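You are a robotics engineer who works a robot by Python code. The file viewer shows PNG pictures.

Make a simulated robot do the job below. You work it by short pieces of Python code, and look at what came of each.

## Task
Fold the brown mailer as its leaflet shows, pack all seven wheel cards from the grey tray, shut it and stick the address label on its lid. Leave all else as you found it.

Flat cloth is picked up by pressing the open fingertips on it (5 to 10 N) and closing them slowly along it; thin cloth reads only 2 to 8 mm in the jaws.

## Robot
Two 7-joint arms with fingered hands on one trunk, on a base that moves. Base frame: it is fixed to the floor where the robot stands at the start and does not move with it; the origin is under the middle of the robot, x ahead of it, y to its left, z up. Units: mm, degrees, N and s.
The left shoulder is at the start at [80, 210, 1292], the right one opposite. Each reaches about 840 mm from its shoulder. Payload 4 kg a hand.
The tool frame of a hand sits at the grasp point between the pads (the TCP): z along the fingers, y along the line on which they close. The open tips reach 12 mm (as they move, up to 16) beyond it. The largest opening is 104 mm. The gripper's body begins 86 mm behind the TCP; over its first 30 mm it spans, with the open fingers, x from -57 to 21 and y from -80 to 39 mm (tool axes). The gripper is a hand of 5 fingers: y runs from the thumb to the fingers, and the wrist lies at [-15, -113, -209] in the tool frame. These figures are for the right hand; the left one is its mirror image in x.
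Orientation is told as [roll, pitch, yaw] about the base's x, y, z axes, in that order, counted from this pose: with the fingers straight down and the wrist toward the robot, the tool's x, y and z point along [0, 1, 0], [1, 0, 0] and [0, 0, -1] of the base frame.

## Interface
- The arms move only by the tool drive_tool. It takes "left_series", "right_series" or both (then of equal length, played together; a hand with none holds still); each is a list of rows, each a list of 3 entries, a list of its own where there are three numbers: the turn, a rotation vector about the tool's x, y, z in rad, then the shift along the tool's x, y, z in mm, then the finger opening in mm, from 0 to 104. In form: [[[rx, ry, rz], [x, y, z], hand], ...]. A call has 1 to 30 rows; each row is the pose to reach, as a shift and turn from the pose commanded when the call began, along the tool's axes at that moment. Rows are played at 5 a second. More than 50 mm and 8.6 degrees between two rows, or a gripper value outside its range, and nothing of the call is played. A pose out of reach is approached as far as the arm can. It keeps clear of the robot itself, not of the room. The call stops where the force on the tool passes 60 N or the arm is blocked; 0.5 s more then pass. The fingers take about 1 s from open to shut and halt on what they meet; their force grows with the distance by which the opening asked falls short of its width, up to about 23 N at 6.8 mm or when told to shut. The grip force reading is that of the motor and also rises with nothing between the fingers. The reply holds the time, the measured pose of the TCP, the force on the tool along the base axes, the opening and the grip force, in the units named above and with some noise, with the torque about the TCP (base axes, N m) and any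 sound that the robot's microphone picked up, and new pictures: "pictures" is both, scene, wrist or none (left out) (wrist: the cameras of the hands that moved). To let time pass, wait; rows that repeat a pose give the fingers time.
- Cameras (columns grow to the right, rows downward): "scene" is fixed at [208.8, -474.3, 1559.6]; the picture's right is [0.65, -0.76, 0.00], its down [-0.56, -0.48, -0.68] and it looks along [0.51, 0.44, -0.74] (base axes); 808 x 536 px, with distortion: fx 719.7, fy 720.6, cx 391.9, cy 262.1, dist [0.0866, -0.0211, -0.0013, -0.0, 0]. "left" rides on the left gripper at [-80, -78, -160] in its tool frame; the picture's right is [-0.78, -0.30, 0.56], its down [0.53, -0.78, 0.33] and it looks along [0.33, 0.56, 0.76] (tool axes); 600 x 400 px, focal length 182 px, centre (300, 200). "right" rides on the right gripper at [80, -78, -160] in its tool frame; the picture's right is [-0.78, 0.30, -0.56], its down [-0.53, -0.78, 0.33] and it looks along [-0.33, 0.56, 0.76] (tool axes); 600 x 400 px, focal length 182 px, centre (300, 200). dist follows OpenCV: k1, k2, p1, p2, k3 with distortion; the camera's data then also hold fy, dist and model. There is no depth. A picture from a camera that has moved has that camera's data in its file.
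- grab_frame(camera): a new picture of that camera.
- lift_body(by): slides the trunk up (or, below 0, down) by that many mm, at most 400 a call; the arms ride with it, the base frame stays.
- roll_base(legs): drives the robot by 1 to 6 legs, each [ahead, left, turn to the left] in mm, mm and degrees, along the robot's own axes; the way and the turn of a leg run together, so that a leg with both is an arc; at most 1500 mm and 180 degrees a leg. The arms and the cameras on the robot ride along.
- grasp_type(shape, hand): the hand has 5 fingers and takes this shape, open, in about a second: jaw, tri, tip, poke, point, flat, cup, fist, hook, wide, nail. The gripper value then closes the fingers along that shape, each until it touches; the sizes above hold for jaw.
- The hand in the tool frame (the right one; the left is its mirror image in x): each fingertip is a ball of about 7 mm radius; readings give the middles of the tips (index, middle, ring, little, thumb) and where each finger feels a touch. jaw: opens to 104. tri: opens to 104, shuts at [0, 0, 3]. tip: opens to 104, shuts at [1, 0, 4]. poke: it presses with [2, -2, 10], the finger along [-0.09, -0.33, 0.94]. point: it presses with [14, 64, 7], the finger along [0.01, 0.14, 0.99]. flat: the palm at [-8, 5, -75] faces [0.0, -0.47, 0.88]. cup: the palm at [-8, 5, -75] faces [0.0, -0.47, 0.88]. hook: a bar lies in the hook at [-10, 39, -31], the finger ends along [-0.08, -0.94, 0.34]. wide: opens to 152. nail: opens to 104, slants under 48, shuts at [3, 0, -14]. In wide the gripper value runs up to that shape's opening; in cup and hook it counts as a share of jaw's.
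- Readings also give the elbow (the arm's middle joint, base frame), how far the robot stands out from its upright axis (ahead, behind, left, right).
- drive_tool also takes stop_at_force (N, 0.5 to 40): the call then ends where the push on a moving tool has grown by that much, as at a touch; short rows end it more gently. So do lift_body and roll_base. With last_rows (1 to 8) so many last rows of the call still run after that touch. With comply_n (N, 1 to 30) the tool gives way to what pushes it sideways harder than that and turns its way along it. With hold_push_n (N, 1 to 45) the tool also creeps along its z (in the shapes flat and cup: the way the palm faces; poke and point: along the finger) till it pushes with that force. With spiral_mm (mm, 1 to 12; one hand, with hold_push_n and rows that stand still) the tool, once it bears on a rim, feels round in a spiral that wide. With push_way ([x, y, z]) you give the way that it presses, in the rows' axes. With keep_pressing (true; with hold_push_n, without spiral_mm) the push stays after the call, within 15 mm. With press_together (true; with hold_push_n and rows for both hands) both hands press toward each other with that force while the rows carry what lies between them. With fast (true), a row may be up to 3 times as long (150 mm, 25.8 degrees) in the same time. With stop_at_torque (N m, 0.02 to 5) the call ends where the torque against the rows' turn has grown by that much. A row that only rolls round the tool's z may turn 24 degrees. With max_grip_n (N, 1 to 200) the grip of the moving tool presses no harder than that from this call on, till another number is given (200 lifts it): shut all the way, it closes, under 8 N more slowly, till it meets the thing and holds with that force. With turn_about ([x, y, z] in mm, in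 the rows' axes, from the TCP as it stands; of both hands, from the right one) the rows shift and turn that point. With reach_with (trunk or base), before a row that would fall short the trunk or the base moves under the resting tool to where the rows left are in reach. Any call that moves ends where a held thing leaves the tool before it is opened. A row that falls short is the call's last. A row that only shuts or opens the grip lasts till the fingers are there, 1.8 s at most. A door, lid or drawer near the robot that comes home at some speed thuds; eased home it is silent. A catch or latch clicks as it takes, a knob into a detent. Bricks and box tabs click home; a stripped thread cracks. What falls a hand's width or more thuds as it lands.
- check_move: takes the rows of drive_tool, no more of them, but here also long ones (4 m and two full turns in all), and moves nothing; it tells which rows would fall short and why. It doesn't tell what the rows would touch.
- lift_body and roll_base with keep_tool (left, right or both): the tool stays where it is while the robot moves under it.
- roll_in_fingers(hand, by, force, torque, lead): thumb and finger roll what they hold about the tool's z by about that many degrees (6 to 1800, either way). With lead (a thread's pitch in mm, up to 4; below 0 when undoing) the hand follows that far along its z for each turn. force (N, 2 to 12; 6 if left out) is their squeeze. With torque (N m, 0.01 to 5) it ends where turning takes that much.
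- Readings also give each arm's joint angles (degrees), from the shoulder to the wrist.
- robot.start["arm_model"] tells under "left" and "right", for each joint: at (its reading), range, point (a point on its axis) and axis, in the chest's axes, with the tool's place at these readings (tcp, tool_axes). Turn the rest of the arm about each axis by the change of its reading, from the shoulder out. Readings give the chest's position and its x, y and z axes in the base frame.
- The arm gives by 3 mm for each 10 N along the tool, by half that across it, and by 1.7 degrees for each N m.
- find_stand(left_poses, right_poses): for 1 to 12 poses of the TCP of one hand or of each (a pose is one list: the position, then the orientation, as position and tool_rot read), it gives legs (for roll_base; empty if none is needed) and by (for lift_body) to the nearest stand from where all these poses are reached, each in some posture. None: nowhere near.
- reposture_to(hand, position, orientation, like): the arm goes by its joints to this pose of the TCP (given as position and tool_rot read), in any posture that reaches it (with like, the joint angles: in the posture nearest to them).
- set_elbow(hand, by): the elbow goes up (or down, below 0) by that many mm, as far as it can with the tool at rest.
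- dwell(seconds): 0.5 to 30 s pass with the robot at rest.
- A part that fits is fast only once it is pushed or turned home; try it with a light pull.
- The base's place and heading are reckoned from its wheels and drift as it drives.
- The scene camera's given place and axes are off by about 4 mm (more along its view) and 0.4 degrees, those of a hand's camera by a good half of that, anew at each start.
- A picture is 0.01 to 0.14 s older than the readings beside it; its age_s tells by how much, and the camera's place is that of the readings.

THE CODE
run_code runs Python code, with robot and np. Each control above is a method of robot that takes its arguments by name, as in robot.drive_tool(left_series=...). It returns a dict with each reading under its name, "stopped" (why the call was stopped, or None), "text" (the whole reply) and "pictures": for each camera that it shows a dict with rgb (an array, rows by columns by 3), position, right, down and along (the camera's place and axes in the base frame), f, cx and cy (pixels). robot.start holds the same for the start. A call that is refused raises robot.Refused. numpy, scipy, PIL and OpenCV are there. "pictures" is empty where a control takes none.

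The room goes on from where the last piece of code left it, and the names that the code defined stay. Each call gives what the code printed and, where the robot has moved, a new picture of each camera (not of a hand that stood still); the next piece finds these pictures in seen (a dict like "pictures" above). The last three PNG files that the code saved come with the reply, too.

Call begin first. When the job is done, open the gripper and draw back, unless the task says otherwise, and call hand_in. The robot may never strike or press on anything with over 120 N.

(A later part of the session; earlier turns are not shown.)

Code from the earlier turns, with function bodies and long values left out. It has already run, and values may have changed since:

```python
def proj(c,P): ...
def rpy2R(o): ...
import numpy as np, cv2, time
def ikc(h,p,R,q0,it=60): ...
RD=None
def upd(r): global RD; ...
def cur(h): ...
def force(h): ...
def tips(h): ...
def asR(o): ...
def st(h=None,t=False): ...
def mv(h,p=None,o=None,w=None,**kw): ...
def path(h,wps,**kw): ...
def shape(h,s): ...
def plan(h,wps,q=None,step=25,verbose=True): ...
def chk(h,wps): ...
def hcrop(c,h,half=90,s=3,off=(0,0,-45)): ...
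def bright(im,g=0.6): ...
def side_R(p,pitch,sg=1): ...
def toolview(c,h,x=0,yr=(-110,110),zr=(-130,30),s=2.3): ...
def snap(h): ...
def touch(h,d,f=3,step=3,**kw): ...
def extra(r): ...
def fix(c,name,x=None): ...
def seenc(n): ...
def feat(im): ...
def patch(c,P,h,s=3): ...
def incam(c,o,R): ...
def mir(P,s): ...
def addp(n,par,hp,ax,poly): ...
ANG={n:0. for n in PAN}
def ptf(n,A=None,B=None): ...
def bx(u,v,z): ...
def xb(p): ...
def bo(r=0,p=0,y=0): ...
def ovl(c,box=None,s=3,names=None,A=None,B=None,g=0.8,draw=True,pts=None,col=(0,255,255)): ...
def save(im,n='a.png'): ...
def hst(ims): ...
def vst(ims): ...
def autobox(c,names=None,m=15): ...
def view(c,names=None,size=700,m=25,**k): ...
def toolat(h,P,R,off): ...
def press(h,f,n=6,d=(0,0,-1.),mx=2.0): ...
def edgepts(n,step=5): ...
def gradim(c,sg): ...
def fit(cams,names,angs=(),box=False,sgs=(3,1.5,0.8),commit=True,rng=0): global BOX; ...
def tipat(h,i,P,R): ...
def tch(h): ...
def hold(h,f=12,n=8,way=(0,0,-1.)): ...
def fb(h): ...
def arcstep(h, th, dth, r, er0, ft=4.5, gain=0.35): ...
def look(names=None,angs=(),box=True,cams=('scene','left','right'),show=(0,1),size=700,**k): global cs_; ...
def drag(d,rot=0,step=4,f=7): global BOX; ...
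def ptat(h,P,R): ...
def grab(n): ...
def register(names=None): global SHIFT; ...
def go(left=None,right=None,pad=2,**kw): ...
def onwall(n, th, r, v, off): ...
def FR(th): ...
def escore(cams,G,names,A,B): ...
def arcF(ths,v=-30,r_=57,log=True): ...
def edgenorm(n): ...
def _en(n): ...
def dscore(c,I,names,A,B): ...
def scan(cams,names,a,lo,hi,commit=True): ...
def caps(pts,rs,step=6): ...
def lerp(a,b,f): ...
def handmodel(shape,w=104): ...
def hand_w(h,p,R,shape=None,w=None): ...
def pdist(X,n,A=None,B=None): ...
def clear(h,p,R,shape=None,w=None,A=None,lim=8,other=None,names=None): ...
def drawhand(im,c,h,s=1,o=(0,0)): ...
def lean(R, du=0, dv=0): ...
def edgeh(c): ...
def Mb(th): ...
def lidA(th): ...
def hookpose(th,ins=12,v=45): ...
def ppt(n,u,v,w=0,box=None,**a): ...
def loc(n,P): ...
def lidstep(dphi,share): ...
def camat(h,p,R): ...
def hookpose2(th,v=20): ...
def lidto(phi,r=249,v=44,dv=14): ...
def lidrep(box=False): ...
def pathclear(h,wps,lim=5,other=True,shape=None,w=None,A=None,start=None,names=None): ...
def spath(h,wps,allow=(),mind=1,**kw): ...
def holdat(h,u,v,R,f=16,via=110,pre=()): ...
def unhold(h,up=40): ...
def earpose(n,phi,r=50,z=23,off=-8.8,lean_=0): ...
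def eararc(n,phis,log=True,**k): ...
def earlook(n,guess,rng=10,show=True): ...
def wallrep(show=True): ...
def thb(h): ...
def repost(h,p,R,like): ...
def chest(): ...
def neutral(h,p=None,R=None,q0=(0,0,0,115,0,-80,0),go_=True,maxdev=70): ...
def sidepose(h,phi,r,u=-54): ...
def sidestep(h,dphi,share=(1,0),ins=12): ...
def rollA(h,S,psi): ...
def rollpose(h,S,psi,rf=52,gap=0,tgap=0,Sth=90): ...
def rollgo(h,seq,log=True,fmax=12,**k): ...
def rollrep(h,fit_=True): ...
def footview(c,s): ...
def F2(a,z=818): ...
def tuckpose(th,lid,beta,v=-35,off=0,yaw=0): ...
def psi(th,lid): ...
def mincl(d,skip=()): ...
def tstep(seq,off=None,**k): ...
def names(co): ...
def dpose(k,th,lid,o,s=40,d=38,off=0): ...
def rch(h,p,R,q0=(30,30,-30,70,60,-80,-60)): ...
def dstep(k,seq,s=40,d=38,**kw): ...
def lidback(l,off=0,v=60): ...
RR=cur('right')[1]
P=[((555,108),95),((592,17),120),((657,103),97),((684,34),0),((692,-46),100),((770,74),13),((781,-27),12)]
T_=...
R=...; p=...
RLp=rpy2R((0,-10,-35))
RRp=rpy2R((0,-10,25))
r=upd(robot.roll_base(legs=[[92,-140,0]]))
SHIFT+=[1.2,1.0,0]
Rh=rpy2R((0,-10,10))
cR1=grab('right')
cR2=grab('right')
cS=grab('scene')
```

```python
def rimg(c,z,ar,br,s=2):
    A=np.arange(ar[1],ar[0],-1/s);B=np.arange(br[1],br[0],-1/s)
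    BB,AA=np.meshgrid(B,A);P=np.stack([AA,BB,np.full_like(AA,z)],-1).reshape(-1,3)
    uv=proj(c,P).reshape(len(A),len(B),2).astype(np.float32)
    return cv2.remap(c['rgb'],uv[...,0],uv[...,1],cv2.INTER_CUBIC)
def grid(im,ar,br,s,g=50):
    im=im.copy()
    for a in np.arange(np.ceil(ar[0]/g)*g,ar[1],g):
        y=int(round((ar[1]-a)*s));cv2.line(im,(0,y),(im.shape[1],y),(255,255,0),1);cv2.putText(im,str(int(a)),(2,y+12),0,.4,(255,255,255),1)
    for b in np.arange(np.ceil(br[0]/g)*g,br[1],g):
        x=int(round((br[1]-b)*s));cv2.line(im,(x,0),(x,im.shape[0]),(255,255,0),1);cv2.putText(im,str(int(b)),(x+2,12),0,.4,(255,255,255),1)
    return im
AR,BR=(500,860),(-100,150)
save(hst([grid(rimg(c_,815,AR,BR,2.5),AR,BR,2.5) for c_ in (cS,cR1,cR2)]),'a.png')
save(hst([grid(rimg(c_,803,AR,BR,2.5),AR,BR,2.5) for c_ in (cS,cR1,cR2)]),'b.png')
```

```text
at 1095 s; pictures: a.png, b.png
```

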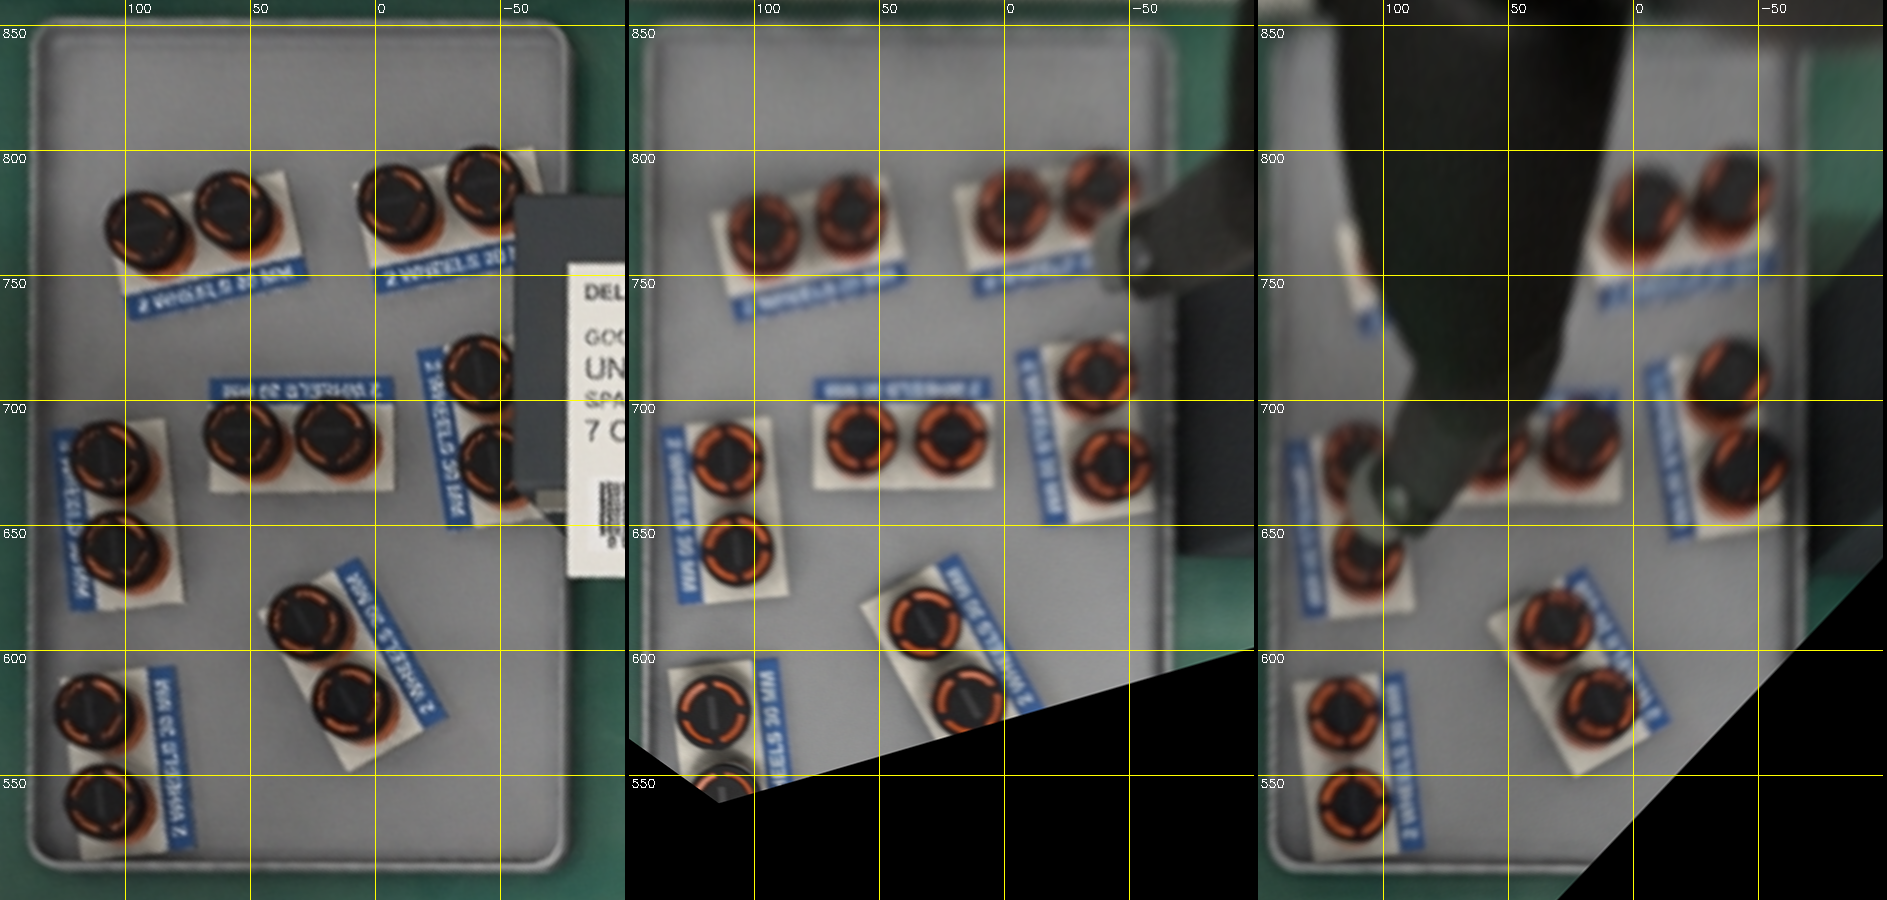

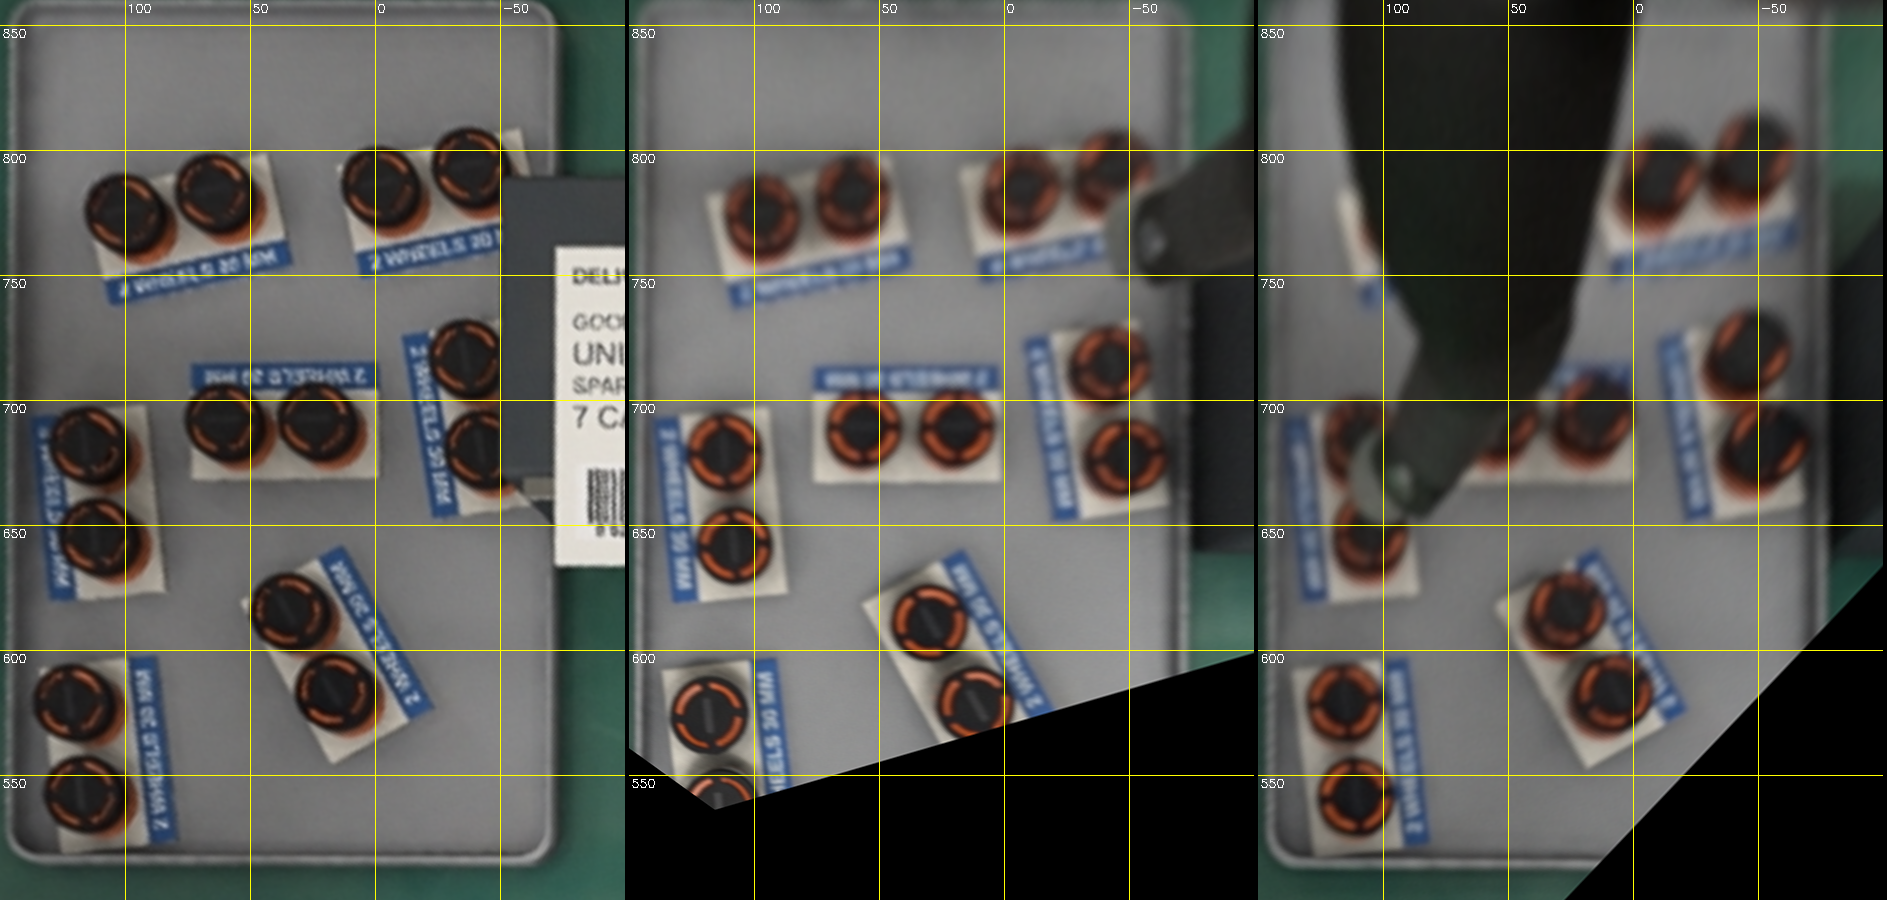

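```python
WH={1:((575.2,112.8),(539.2,108.4)),2:((611.2,28.4),(579.6,10.0)),3:((676.8,106.8),(640.8,102.4)),4:((684.8,53.6),(685.2,17.2)),5:((710.8,-42),(675.2,-48.8)),6:((768.4,92.8),(776,57.2)),7:((778.8,-8),(786.4,-43.2))}
CO=np.array([-0.5,3.3])
def card(i):
    a,b=np.array(WH[i]);c_=(a+b)/2+CO;d=a-b
    y=np.degrees(np.arctan2(d[1],d[0]))-90
    while y<-45: y+=180
    return c_,y
for i in WH: print(i,card(i))
shape('right','tip')
c_,y=card(4);R=rpy2R((0,0,y))
path('right',[(np.r_[c_,900],R,38),(np.r_[c_,826],R,38)])
print(tips('right')[[0,4]])
cR=grab('right');cS=grab('scene')
def zoomat(c,P,half,s):
    u,v=proj(c,np.array([P],float))[0];H,W_=c['rgb'].shape[:2]
    x0=int(np.clip(u-half,0,W_-2*half));y0=int(np.clip(v-half,0,H-2*half))
    return ovl(c,(x0,y0,x0+2*half,y0+2*half),s,draw=False)
save(hst([zoomat(cR,np.r_[c_,815],70,5),zoomat(cS,np.r_[c_,815],70,5)]))
```

```text
1 (array([556.7, 113.9]), np.float64(96.96825674137853))
2 (array([594.9,  22.5]), np.float64(120.2113223858348))
3 (array([658.3, 107.9]), np.float64(96.96825674137853))
4 (array([684.5,  38.7]), np.float64(0.6295986084104186))
5 (array([692.5, -42.1]), np.float64(100.81387751362499))
6 (array([771.7,  78.3]), np.float64(12.050784883409591))
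7 (array([782.1, -22.3]), np.float64(12.183656585987421))
R p [683.8  36.9 825.4] o [ 0.2 -0.3  0.4] F [-0.3  0.9  0.8] w 38.5 g 0.1 tip q [ 38  16 -32  92  12 -68  -6] {}
[[708.5  37.9 821.6]
 [656.6  36.5 822.8]]
at 1099 s; pictures: scene, right, a.png
```

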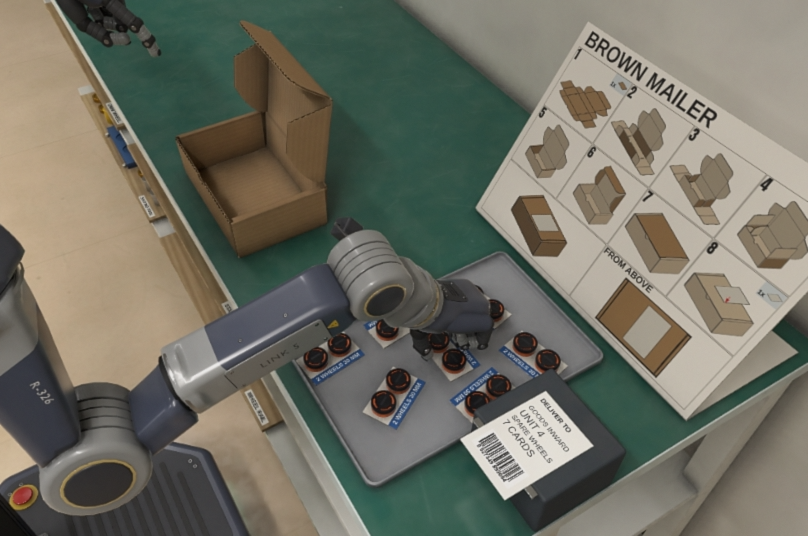

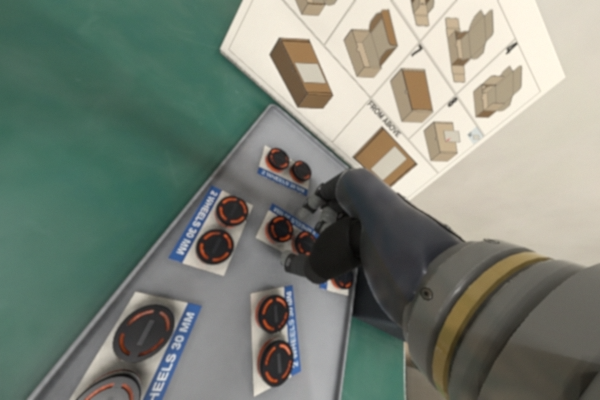

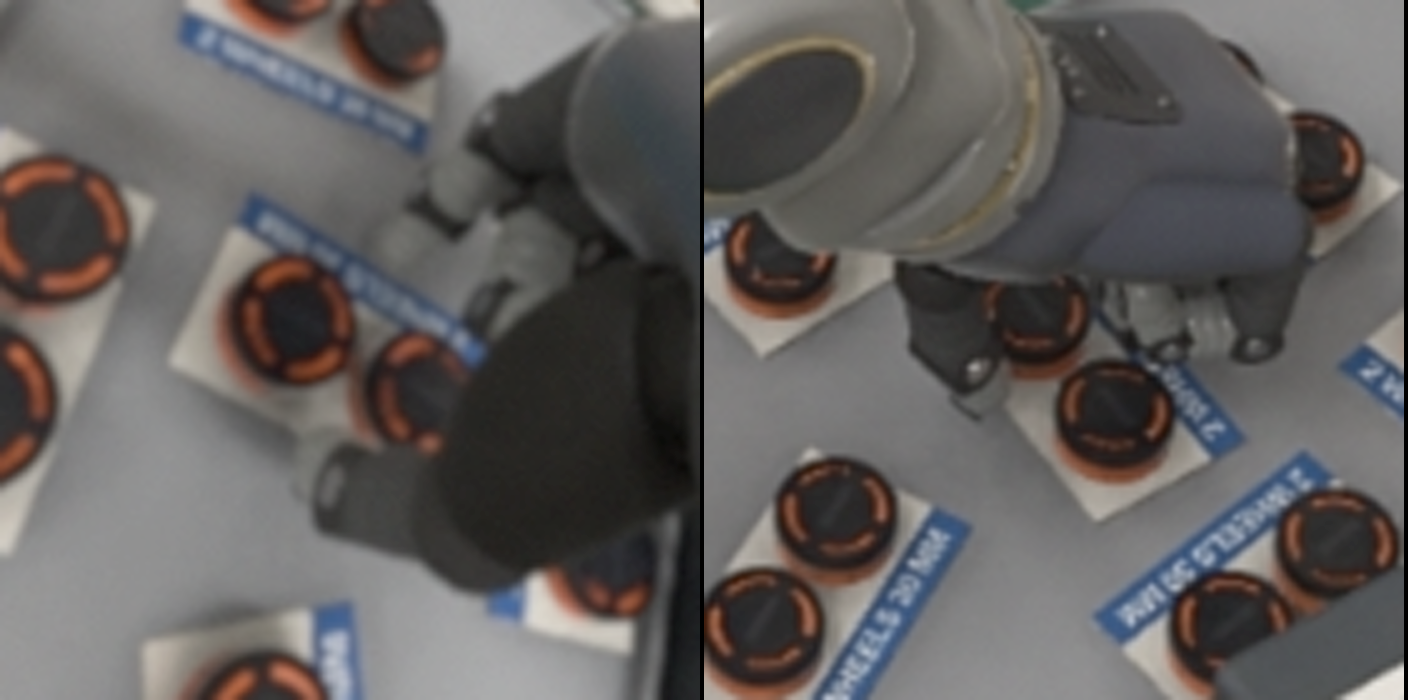

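```python
ar,br=(620,750),(-30,130)
im=rimg(cR,814.5,ar,br,5)
for i in (3,4):
    for w_ in WH[i]:
        q=np.array(w_)+CO;cv2.circle(im,(int((br[1]-q[1])*5),int((ar[1]-q[0])*5)),75,(0,255,255),1)
save(im,'b.png')
mv('right',np.r_[c_+[0.8,0.5],808],R,step=2,stop_at_force=2.5)
print(tips('right')[[0,4]])
z0=cur('right')[0][2]
mv('right',np.r_[c_+[0.8,0.5],z0+2],R,quiet=True)
mv('right',None,None,0,track=True,max_grip_n=8,pad=6)
print(tips('right')[[0,4]])
cR=grab('right');cS=grab('scene')
save(hst([zoomat(cR,np.r_[c_,815],70,5),zoomat(cS,np.r_[c_,815],70,5)]))
```

```text
>> stopped in row 8 (right hand): the force on the tool changed by as much as was asked; the commanded pose now l
R p [685.   40.6 817.7] o [ 0.2 -0.3  0.4] F [-0.8  0.6  1.1] w 39.3 g 0.1 tip q [ 38  15 -32  90  12 -66  -6] {}
[[711.3  41.3 813.8]
 [657.8  40.2 815.1]]
  >> stopped in row 5 (right hand): the held thing left the tool; the commanded pose is now the measured one
R p [686.6  40.9 818.8] o [-0.3  0.2  1. ] F [ 1.2 -0.7  0.5] w 23.3 g 4.9 tip q [ 38  16 -32  90  12 -67  -6] {}
[[700.3  42.  817.1]
 [675.1  40.9 818.2]]
at 1104 s; pictures: scene, right, b.png, a.png
```

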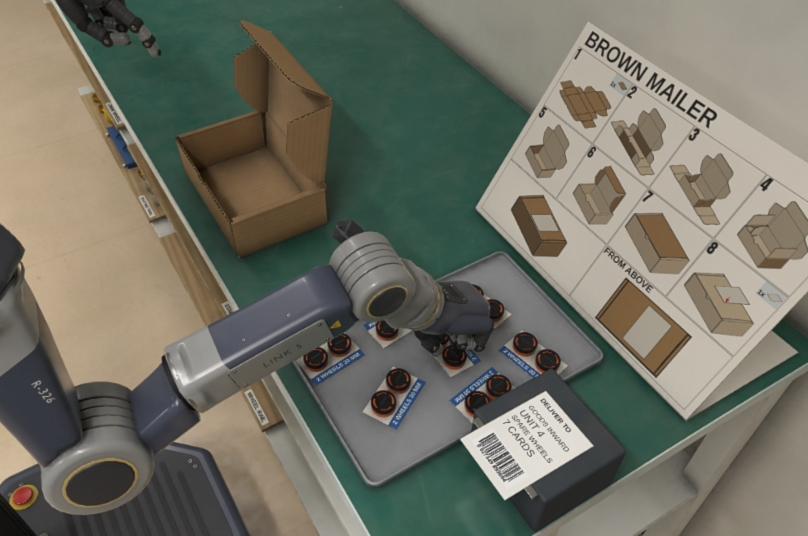

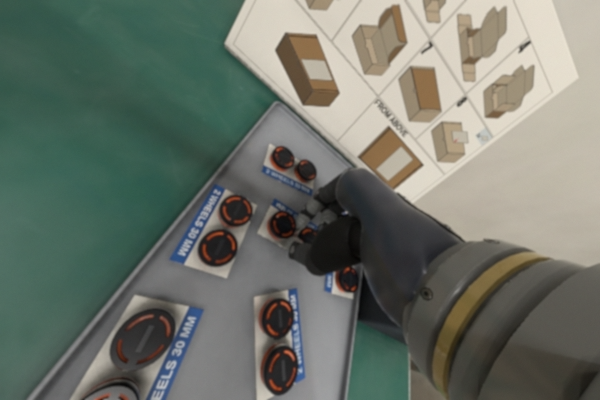

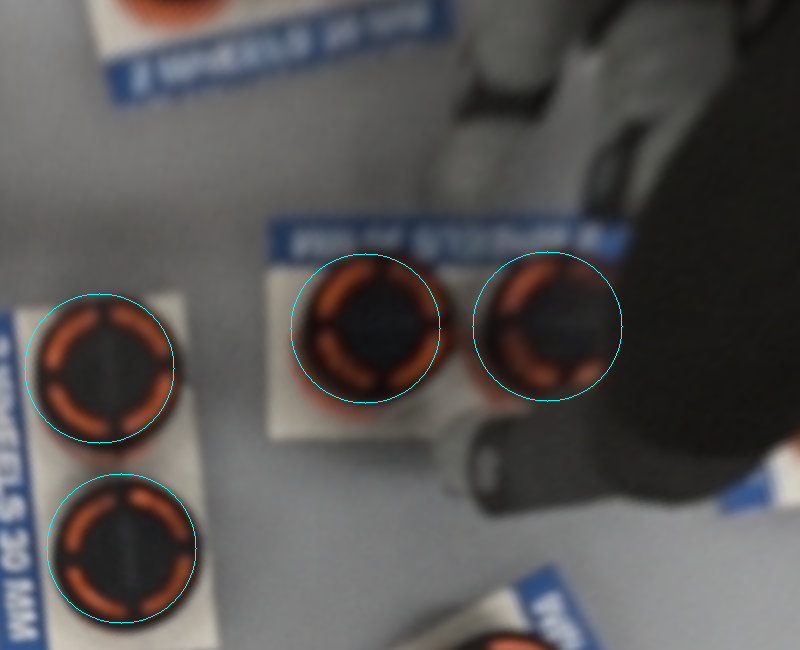

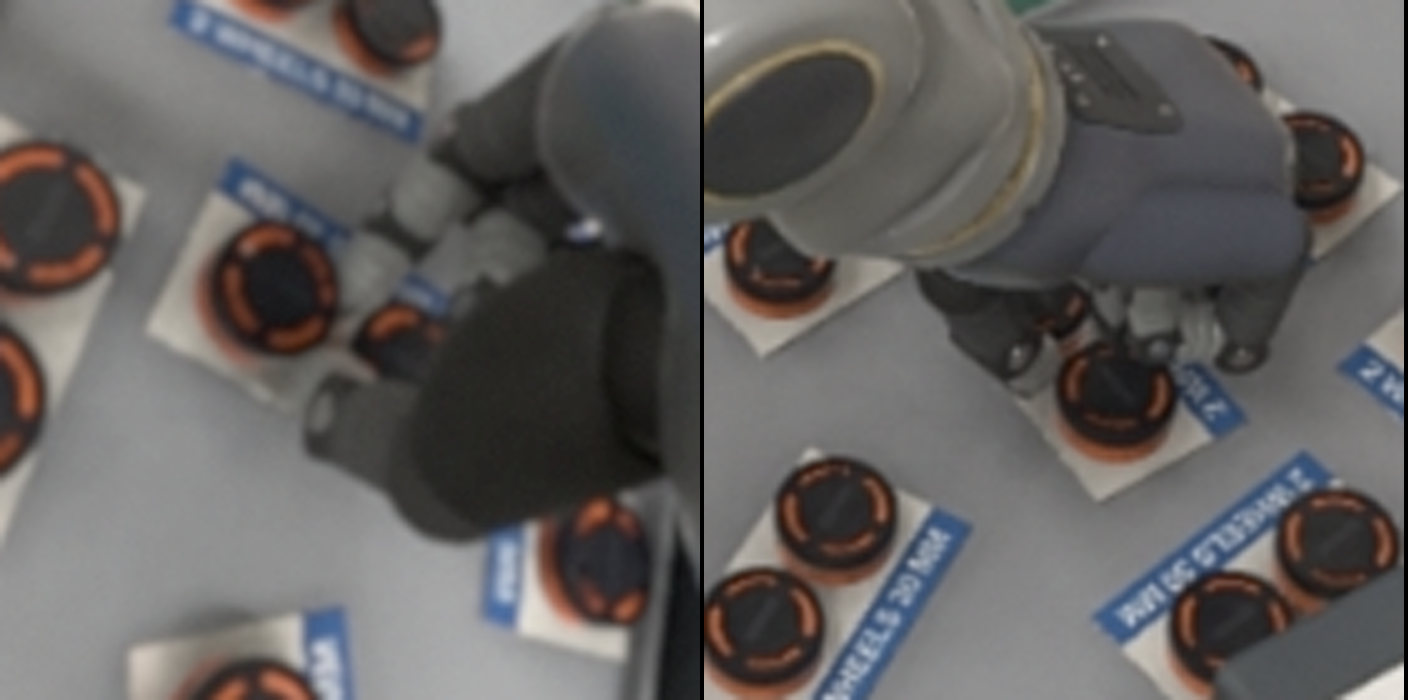

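```python
p,R=cur('right')
mv('right',p,R,26,quiet=True,pad=3)
for z in (818,816.5,815,813.5,812):
    mv('right',np.r_[p[:2],z],R,track=True,quiet=True,pad=3)
    print(z,cur('right')[0],force('right'),tips('right')[[0,4]][:,2],RD['right_touch'] if 'right_touch' in RD else None)
    if force('right')[2]>3: break
```

```text
818 [686.2  40.8 818.7] [-0.3  0.2  0.9] [814.8 815.2] [[3.0, 21.5, 11.8], None, None, None, None]
816.5 [686.3  40.7 818.7] [2.  0.  3.6] [814.4 815.1] [[3.5, 22.6, 12.5], None, None, None, None]
at 1107 s; pictures: scene, right
```

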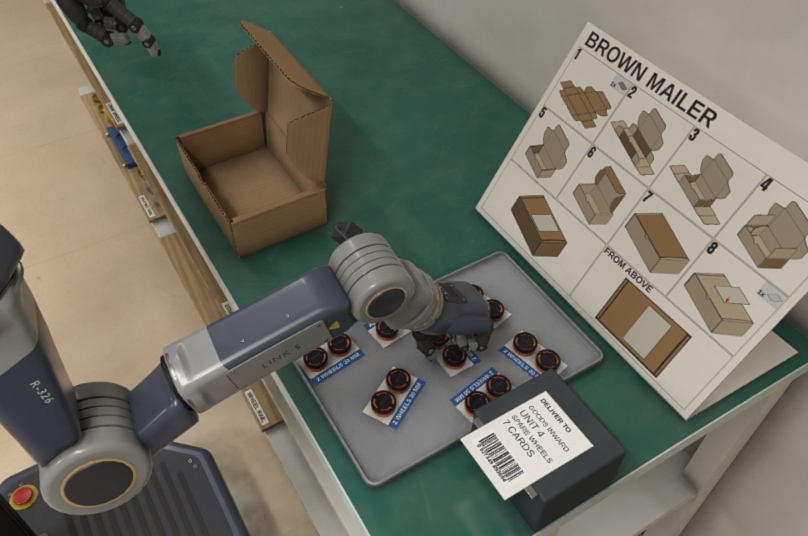

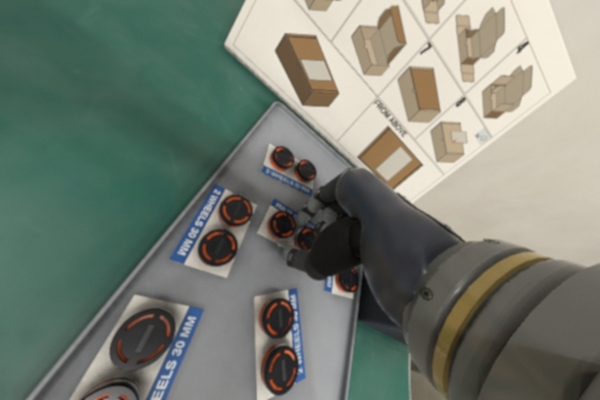

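```python
mv('right',np.r_[p[:2],818.3],R,track=True,quiet=True)
r=mv('right',None,None,0,track=True,max_grip_n=8,pad=6)
if r['stopped']: mv('right',None,None,0,pad=4)
print(tips('right')[[0,4]])
mv('right',np.r_[p[:2],850],R,step=5)
print(tips('right')[[0,4]])
cR=grab('right');cS=grab('scene')
save(hst([zoomat(cR,np.r_[c_,845],70,5),zoomat(cS,np.r_[c_,845],70,5)]))
```

```text
R p [685.8  40.4 818.2] o [-0.3  0.3  1. ] F [ 0.5 -0.2  0.5] w 8.2 g 8.0 tip q [ 38  16 -32  90  12 -67  -6] {'touch': [[2.6, 4.9, 6.6], None, None, None, [-0.3, -9.6, 3.0]]}
[[692.2  42.2 814.2]
 [671.8  40.1 816.5]]
R p [686.   39.8 850.3] o [-0.3  0.3  1. ] F [-0.7 -0.  -0.2] w 7.5 g 8.0 tip q [ 37  18 -31  94  12 -73  -4] {'touch': [[2.1, 4.1, 3.2], None, None, None, [1.1, -9.6, 2.8]]}
[[692.4  41.6 846.3]
 [673.7  39.1 848.2]]
at 1112 s; pictures: scene, right, a.png
```

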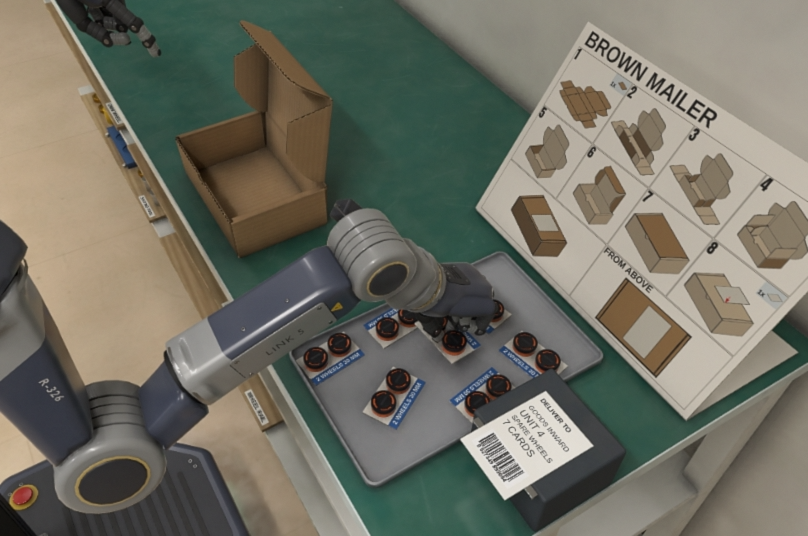

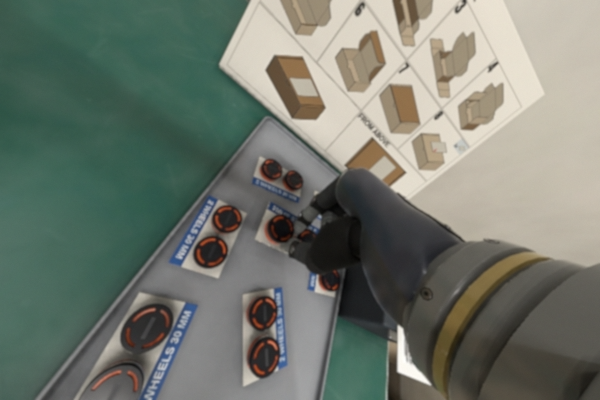

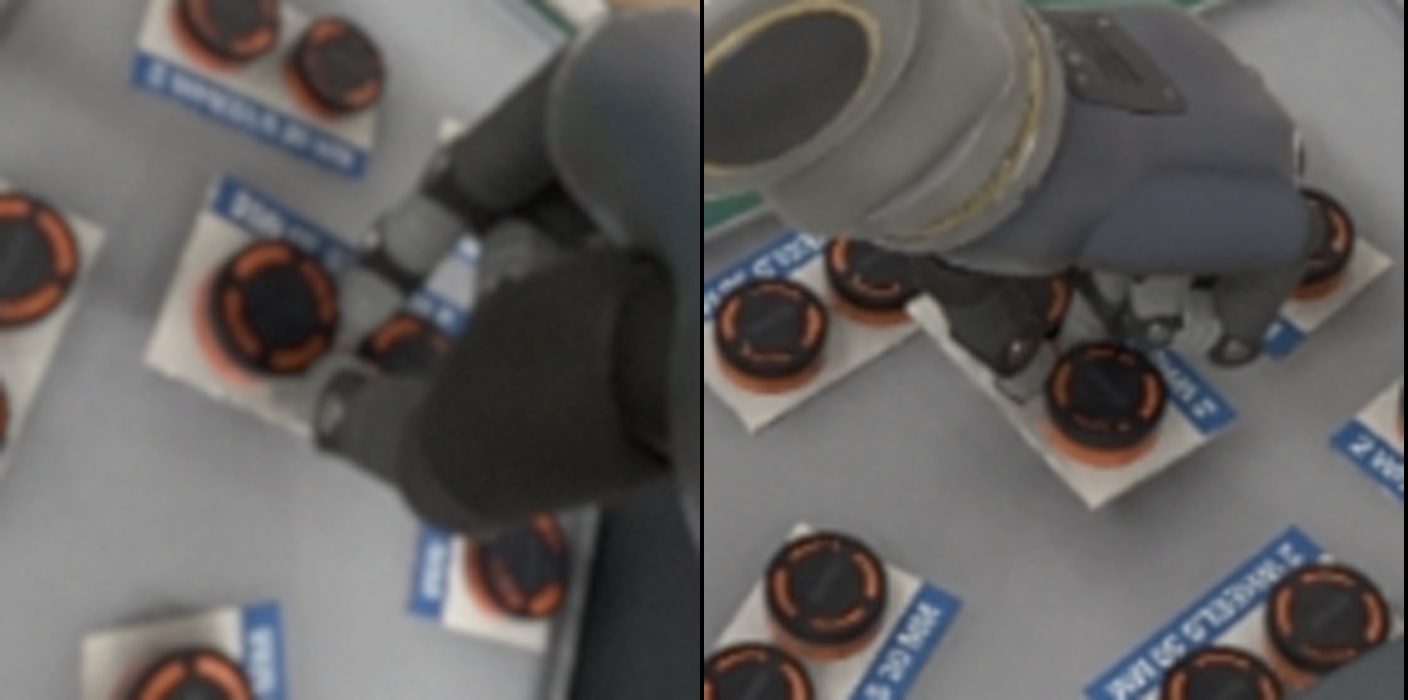

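```python
def gc():
    t=np.array(RD['right_fingertips']);return (t[0]+t[4])/2*[1,1,0]
def carry(u,v,lay,pitch=0,go_=True):
    g=gc();R=bo(0,pitch,0);R1=bo(0,0,0)
    zc=17.0+13.2*lay
    p,Rc_=cur('right')
    wp=[(np.r_[p[:2],905],Rc_),(bx(-55,-190,112),R1),(bx(-50,-100,112),R1),(toolat('right',bx(min(u,0),v,108),R1,g),R1),(toolat('right',bx(u,v,zc+30),R,g),R),(toolat('right',bx(u,v,zc+10),R,g),R)]
    print('clear',pathclear('right',wp,lim=5,w=24),'end',clear('right',toolat('right',bx(u,v,zc+2),R,g),R,'tip',26,lim=5))
    return wp
wp=carry(24,-36,0,-15)
plan('right',wp)
```

```text
clear {'little-Dr': -3, 'palm-Dr': -2} end {'little-Dr': 4, 'thumb-base': 0, 'thumb-table': 4}
  plan [686.  40. 905.] q [ 36.  24. -30.  99.  14. -83.  -1.] err 0.0 0.0 elbow [322.  20. 951.] wrist [ 574.   24. 1115.]
  plan [543. 247. 912.] q [ 12.   7. -51. 121. -18. -96.  35.] err 0.1 0.1 elbow [260.  71. 932.] wrist [ 429.  233. 1121.]
  plan [549. 337. 912.] q [  -6.   24.  -53.  108.  -13. -103.   56.] err 0.1 0.0 elbow [353.  88. 953.] wrist [ 435.  323. 1121.]
  plan [602. 400. 908.] q [-17.  38. -48.  88.  -6. -97.  62.] err 0.0 0.0 elbow [409. 127. 986.] wrist [ 489.  386. 1117.]
  plan [626. 399. 848.] q [-13.  28. -57.  82. -25. -80.  72.] err 0.1 0.1 elbow [373. 105. 962.] wrist [ 462.  386. 1021.]
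  plan [626. 399. 828.] q [-13.  27. -58.  80. -27. -78.  74.] err 0.0 0.0 elbow [368. 104. 960.] wrist [ 462.  386. 1000.]
at 1112 s; pictures: none, as the robot has not moved
```

```python
def carry(u,v,lay,pitch=0,roll=0):
    g=gc();R=bo(roll,pitch,0);R1=bo(roll,0,0)
    zc=17.0+13.2*lay
    p,Rc_=cur('right')
    wp=[(np.r_[p[:2],905],Rc_),(bx(-55,-190,112),R1),(bx(-50,-100,112),R1),(toolat('right',bx(min(u,-10),v,108),R1,g),R1),(toolat('right',bx(min(u,10),v,70),R,g),R),(toolat('right',bx(u,v,zc+20),R,g),R),(toolat('right',bx(u,v,zc+12),R,g),R)]
    d=pathclear('right',wp,lim=5,w=24)
    print('clear',d,'end',clear('right',toolat('right',bx(u,v,zc+2),R,g),R,'tip',26,lim=5))
    return wp,d
wp,d=carry(23,-33,0,-15,-6)
assert mincl(d)>1
r=path('right',wp,step=22,ang=5)
cR=grab('right');cS=grab('scene');cL=grab('left')
save(hst([view(c_,['base','F','B','Sl','Sr'],600,draw=False) for c_ in (cS,cL,cR)]))
```

```text
clear {} end {'thumb-base': 0, 'thumb-table': 4}
R p [625.9 403.7 830. ] o [ -5.9 -15.1  -0.7] F [0.4 0.3 0.1] w 7.1 g 7.8 tip q [-19  30 -56  76 -27 -84  74] {'touch': [[1.0, 5.2, 4.5], None, None, None, [-0.3, -9.1, 2.9]]}
at 1119 s; pictures: scene, right, a.png
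```

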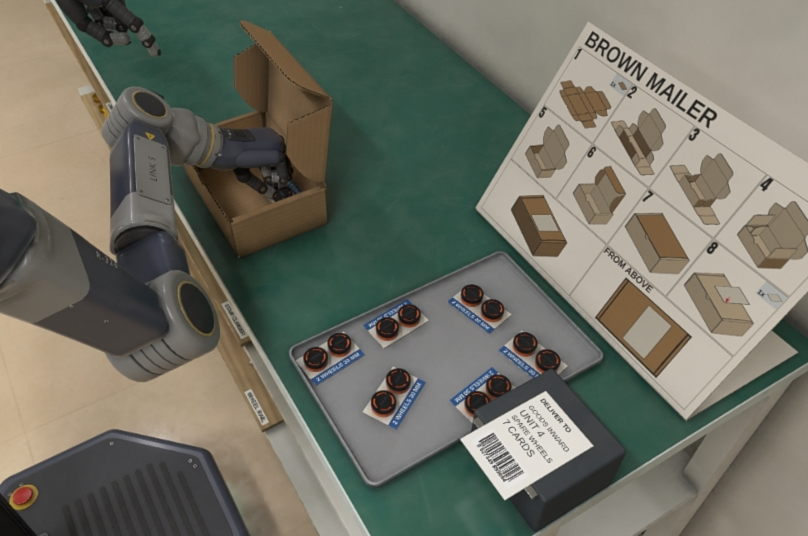

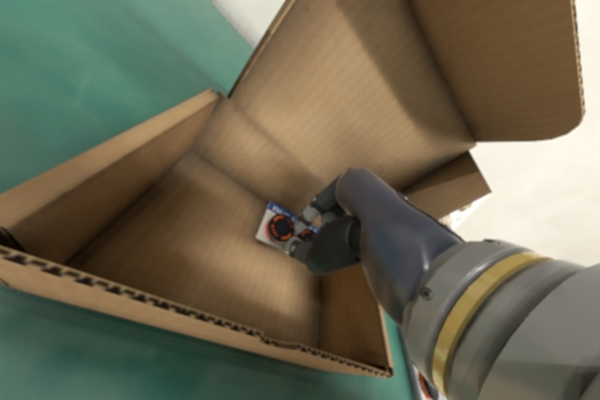

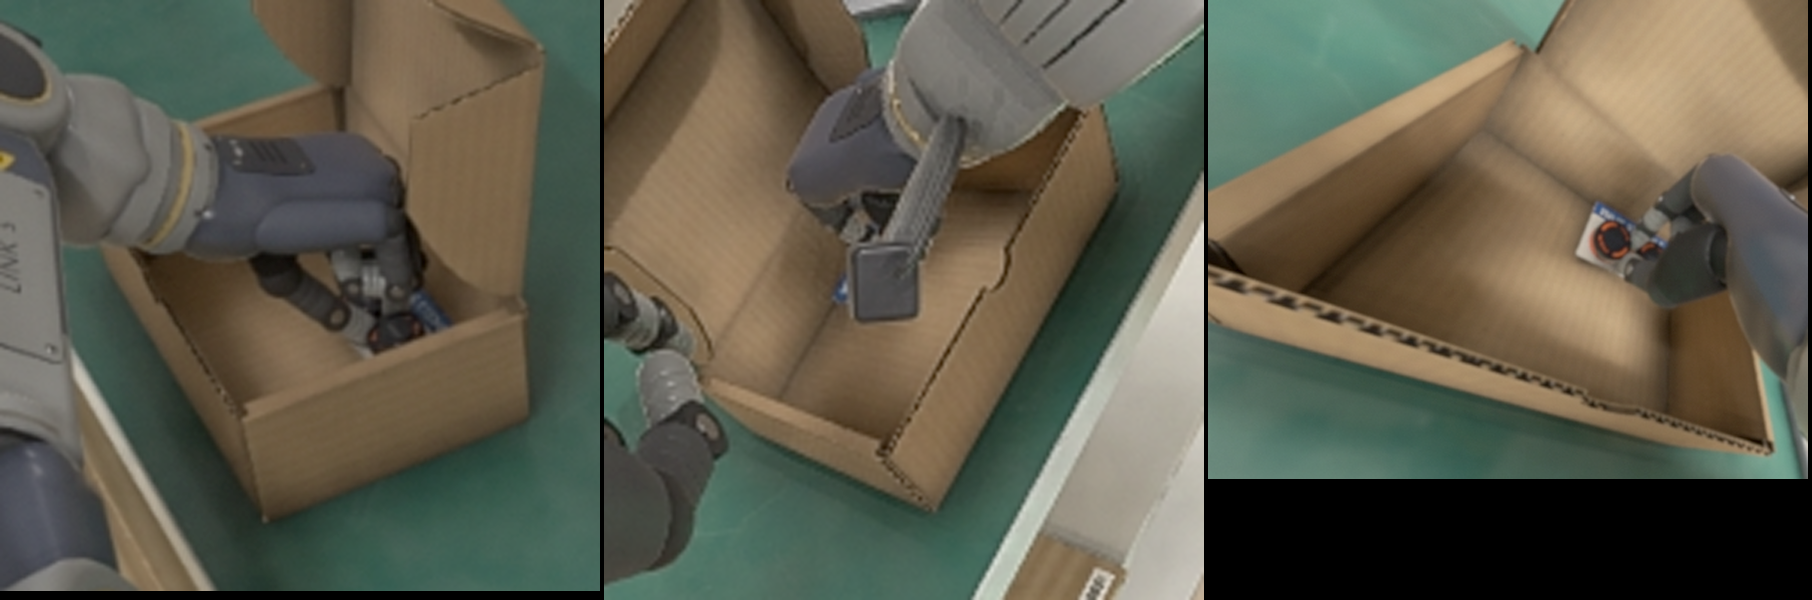

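```python
def setdown(maxd=12,w=24):
    p,R=cur('right')
    r=mv('right',p+[0,0,-maxd],R,step=2,stop_at_force=2,quiet=True)
    print('down at',xb(cur('right')[0]),fb('right'),RD['right_gripper_width'])
    p,R=cur('right')
    r=mv('right',p+[0,0,0.5],R,w,quiet=True,pad=3)
    if r['stopped']: mv('right',None,None,w,quiet=True,pad=2)
    q=xb(p)
    wp=[(p-R[:,2]*20,R),(bx(min(q[0]-5,8),q[1],max(70,q[2]+30)),R),(bx(-15,q[1],112),R),(bx(-55,-100,115),bo()),(bx(-55,-200,115),bo(0,0,10))]
    print('out',pathclear('right',wp,lim=3))
    path('right',wp[:3],quiet=True,step=15);c_=grab('right')
    path('right',wp[3:],quiet=True)
    return c_
def boxlook(cR=None):
    cS=grab('scene');cL=grab('left')
    save(hst([view(c_,['base','F','B','Sl','Sr'],600,draw=False) for c_ in (cS,cL)+((cR,) if cR else ())]))
    return cS,cL
cR=setdown()
cS,cL=boxlook(cR)
```

```text
>> stopped in row 7 (right hand): the force on the tool changed by as much as was asked; the commanded pose now l
down at [ 25.7 -31.5  21.9] [0.2 0.3 0.6] 7.4
out {}
at 1128 s; pictures: scene, right, a.png
```

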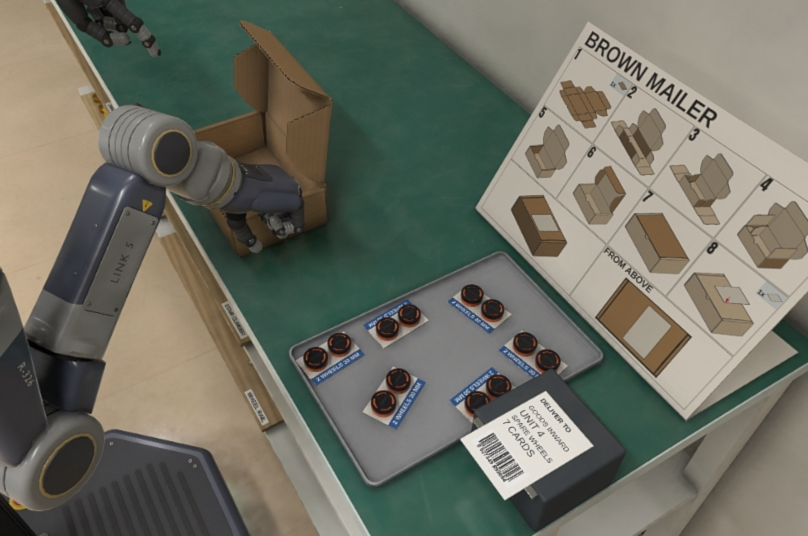

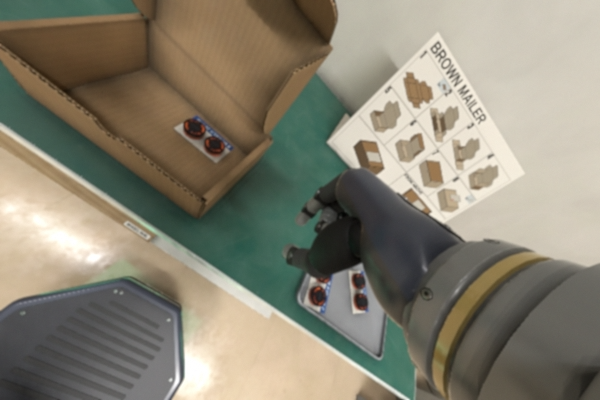

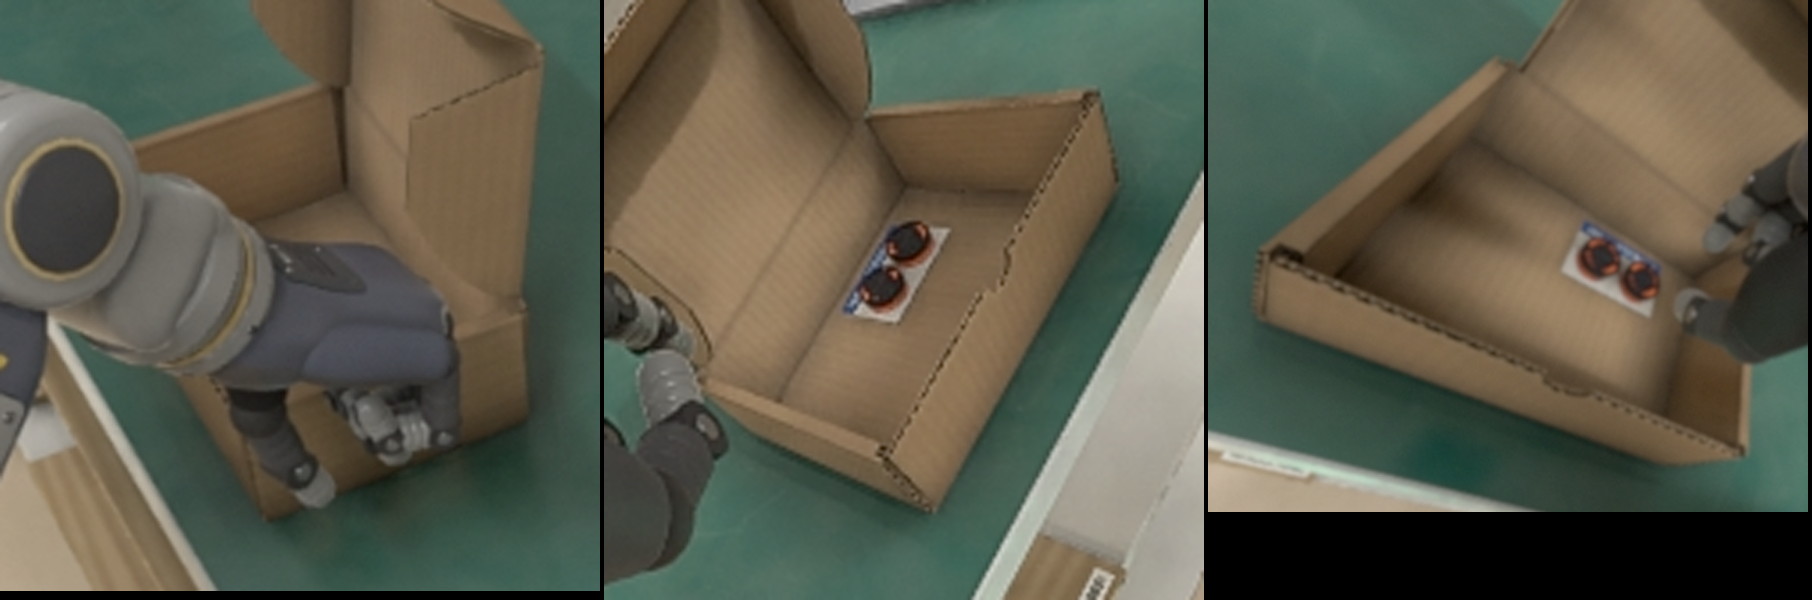

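```python
CO=np.array([-1.,1.5])
def ringfit(c,q0,z=818,rng=8):
    s=3;ar=(q0[0]-25,q0[0]+25);br=(q0[1]-25,q0[1]+25)
    im=rimg(c,z,ar,br,s).astype(np.float32);red=im[...,0]-im[...,2];dark=-im.mean(2)
    yy,xx=np.mgrid[-45:46,-45:46]/s;r=np.hypot(yy,xx)
    T1=np.exp(-((r-10.8)/1.5)**2)-0.6*(r<7.5)-0.6*np.exp(-((r-14)/1)**2);T1-=T1.mean()
    m=cv2.matchTemplate(red,T1.astype(np.float32),cv2.TM_CCOEFF_NORMED)
    _,sc,_,(x,y)=cv2.minMaxLoc(m)
    return np.array([ar[1]-(y+45)/s,br[1]-(x+45)/s]),round(sc,2)
def hover(i,w=30,z=832,c=None,y=None,via=True):
    global c_,R
    c0,y0=card(i);c_=c0 if c is None else np.array(c,float);y=y0 if y is None else y;R=rpy2R((0,0,y))
    wp=[(np.r_[c_,905],R,w),(np.r_[c_,z],R,w)]
    assert plan('right',wp,verbose=False)
    path('right',wp,step=22)
    cR=grab('right');cS=grab('scene')
    for w_ in WH[i]: q,sc=ringfit(cR,np.array(w_)+CO);print('wheel',w_,'offset',q-np.array(w_)-CO,sc)
    save(hst([zoomat(cR,np.r_[c_,815],70,5),zoomat(cS,np.r_[c_,815],70,5)]))
    return cR
cR=hover(3,26)
```

```text
R p [658.6 109.5 831.6] o [ 0.2 -0.3 97.4] F [-0.3  1.3 -0.2] w 25.1 g 0.1 tip q [  30   40  -34   62   59 -100  -92] {}
wheel (676.8, 106.8) offset [-1.3  0.7] 0.41
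wheel (640.8, 102.4) offset [-0.7  0.3] 0.66
at 1132 s; pictures: scene, right, a.png
```

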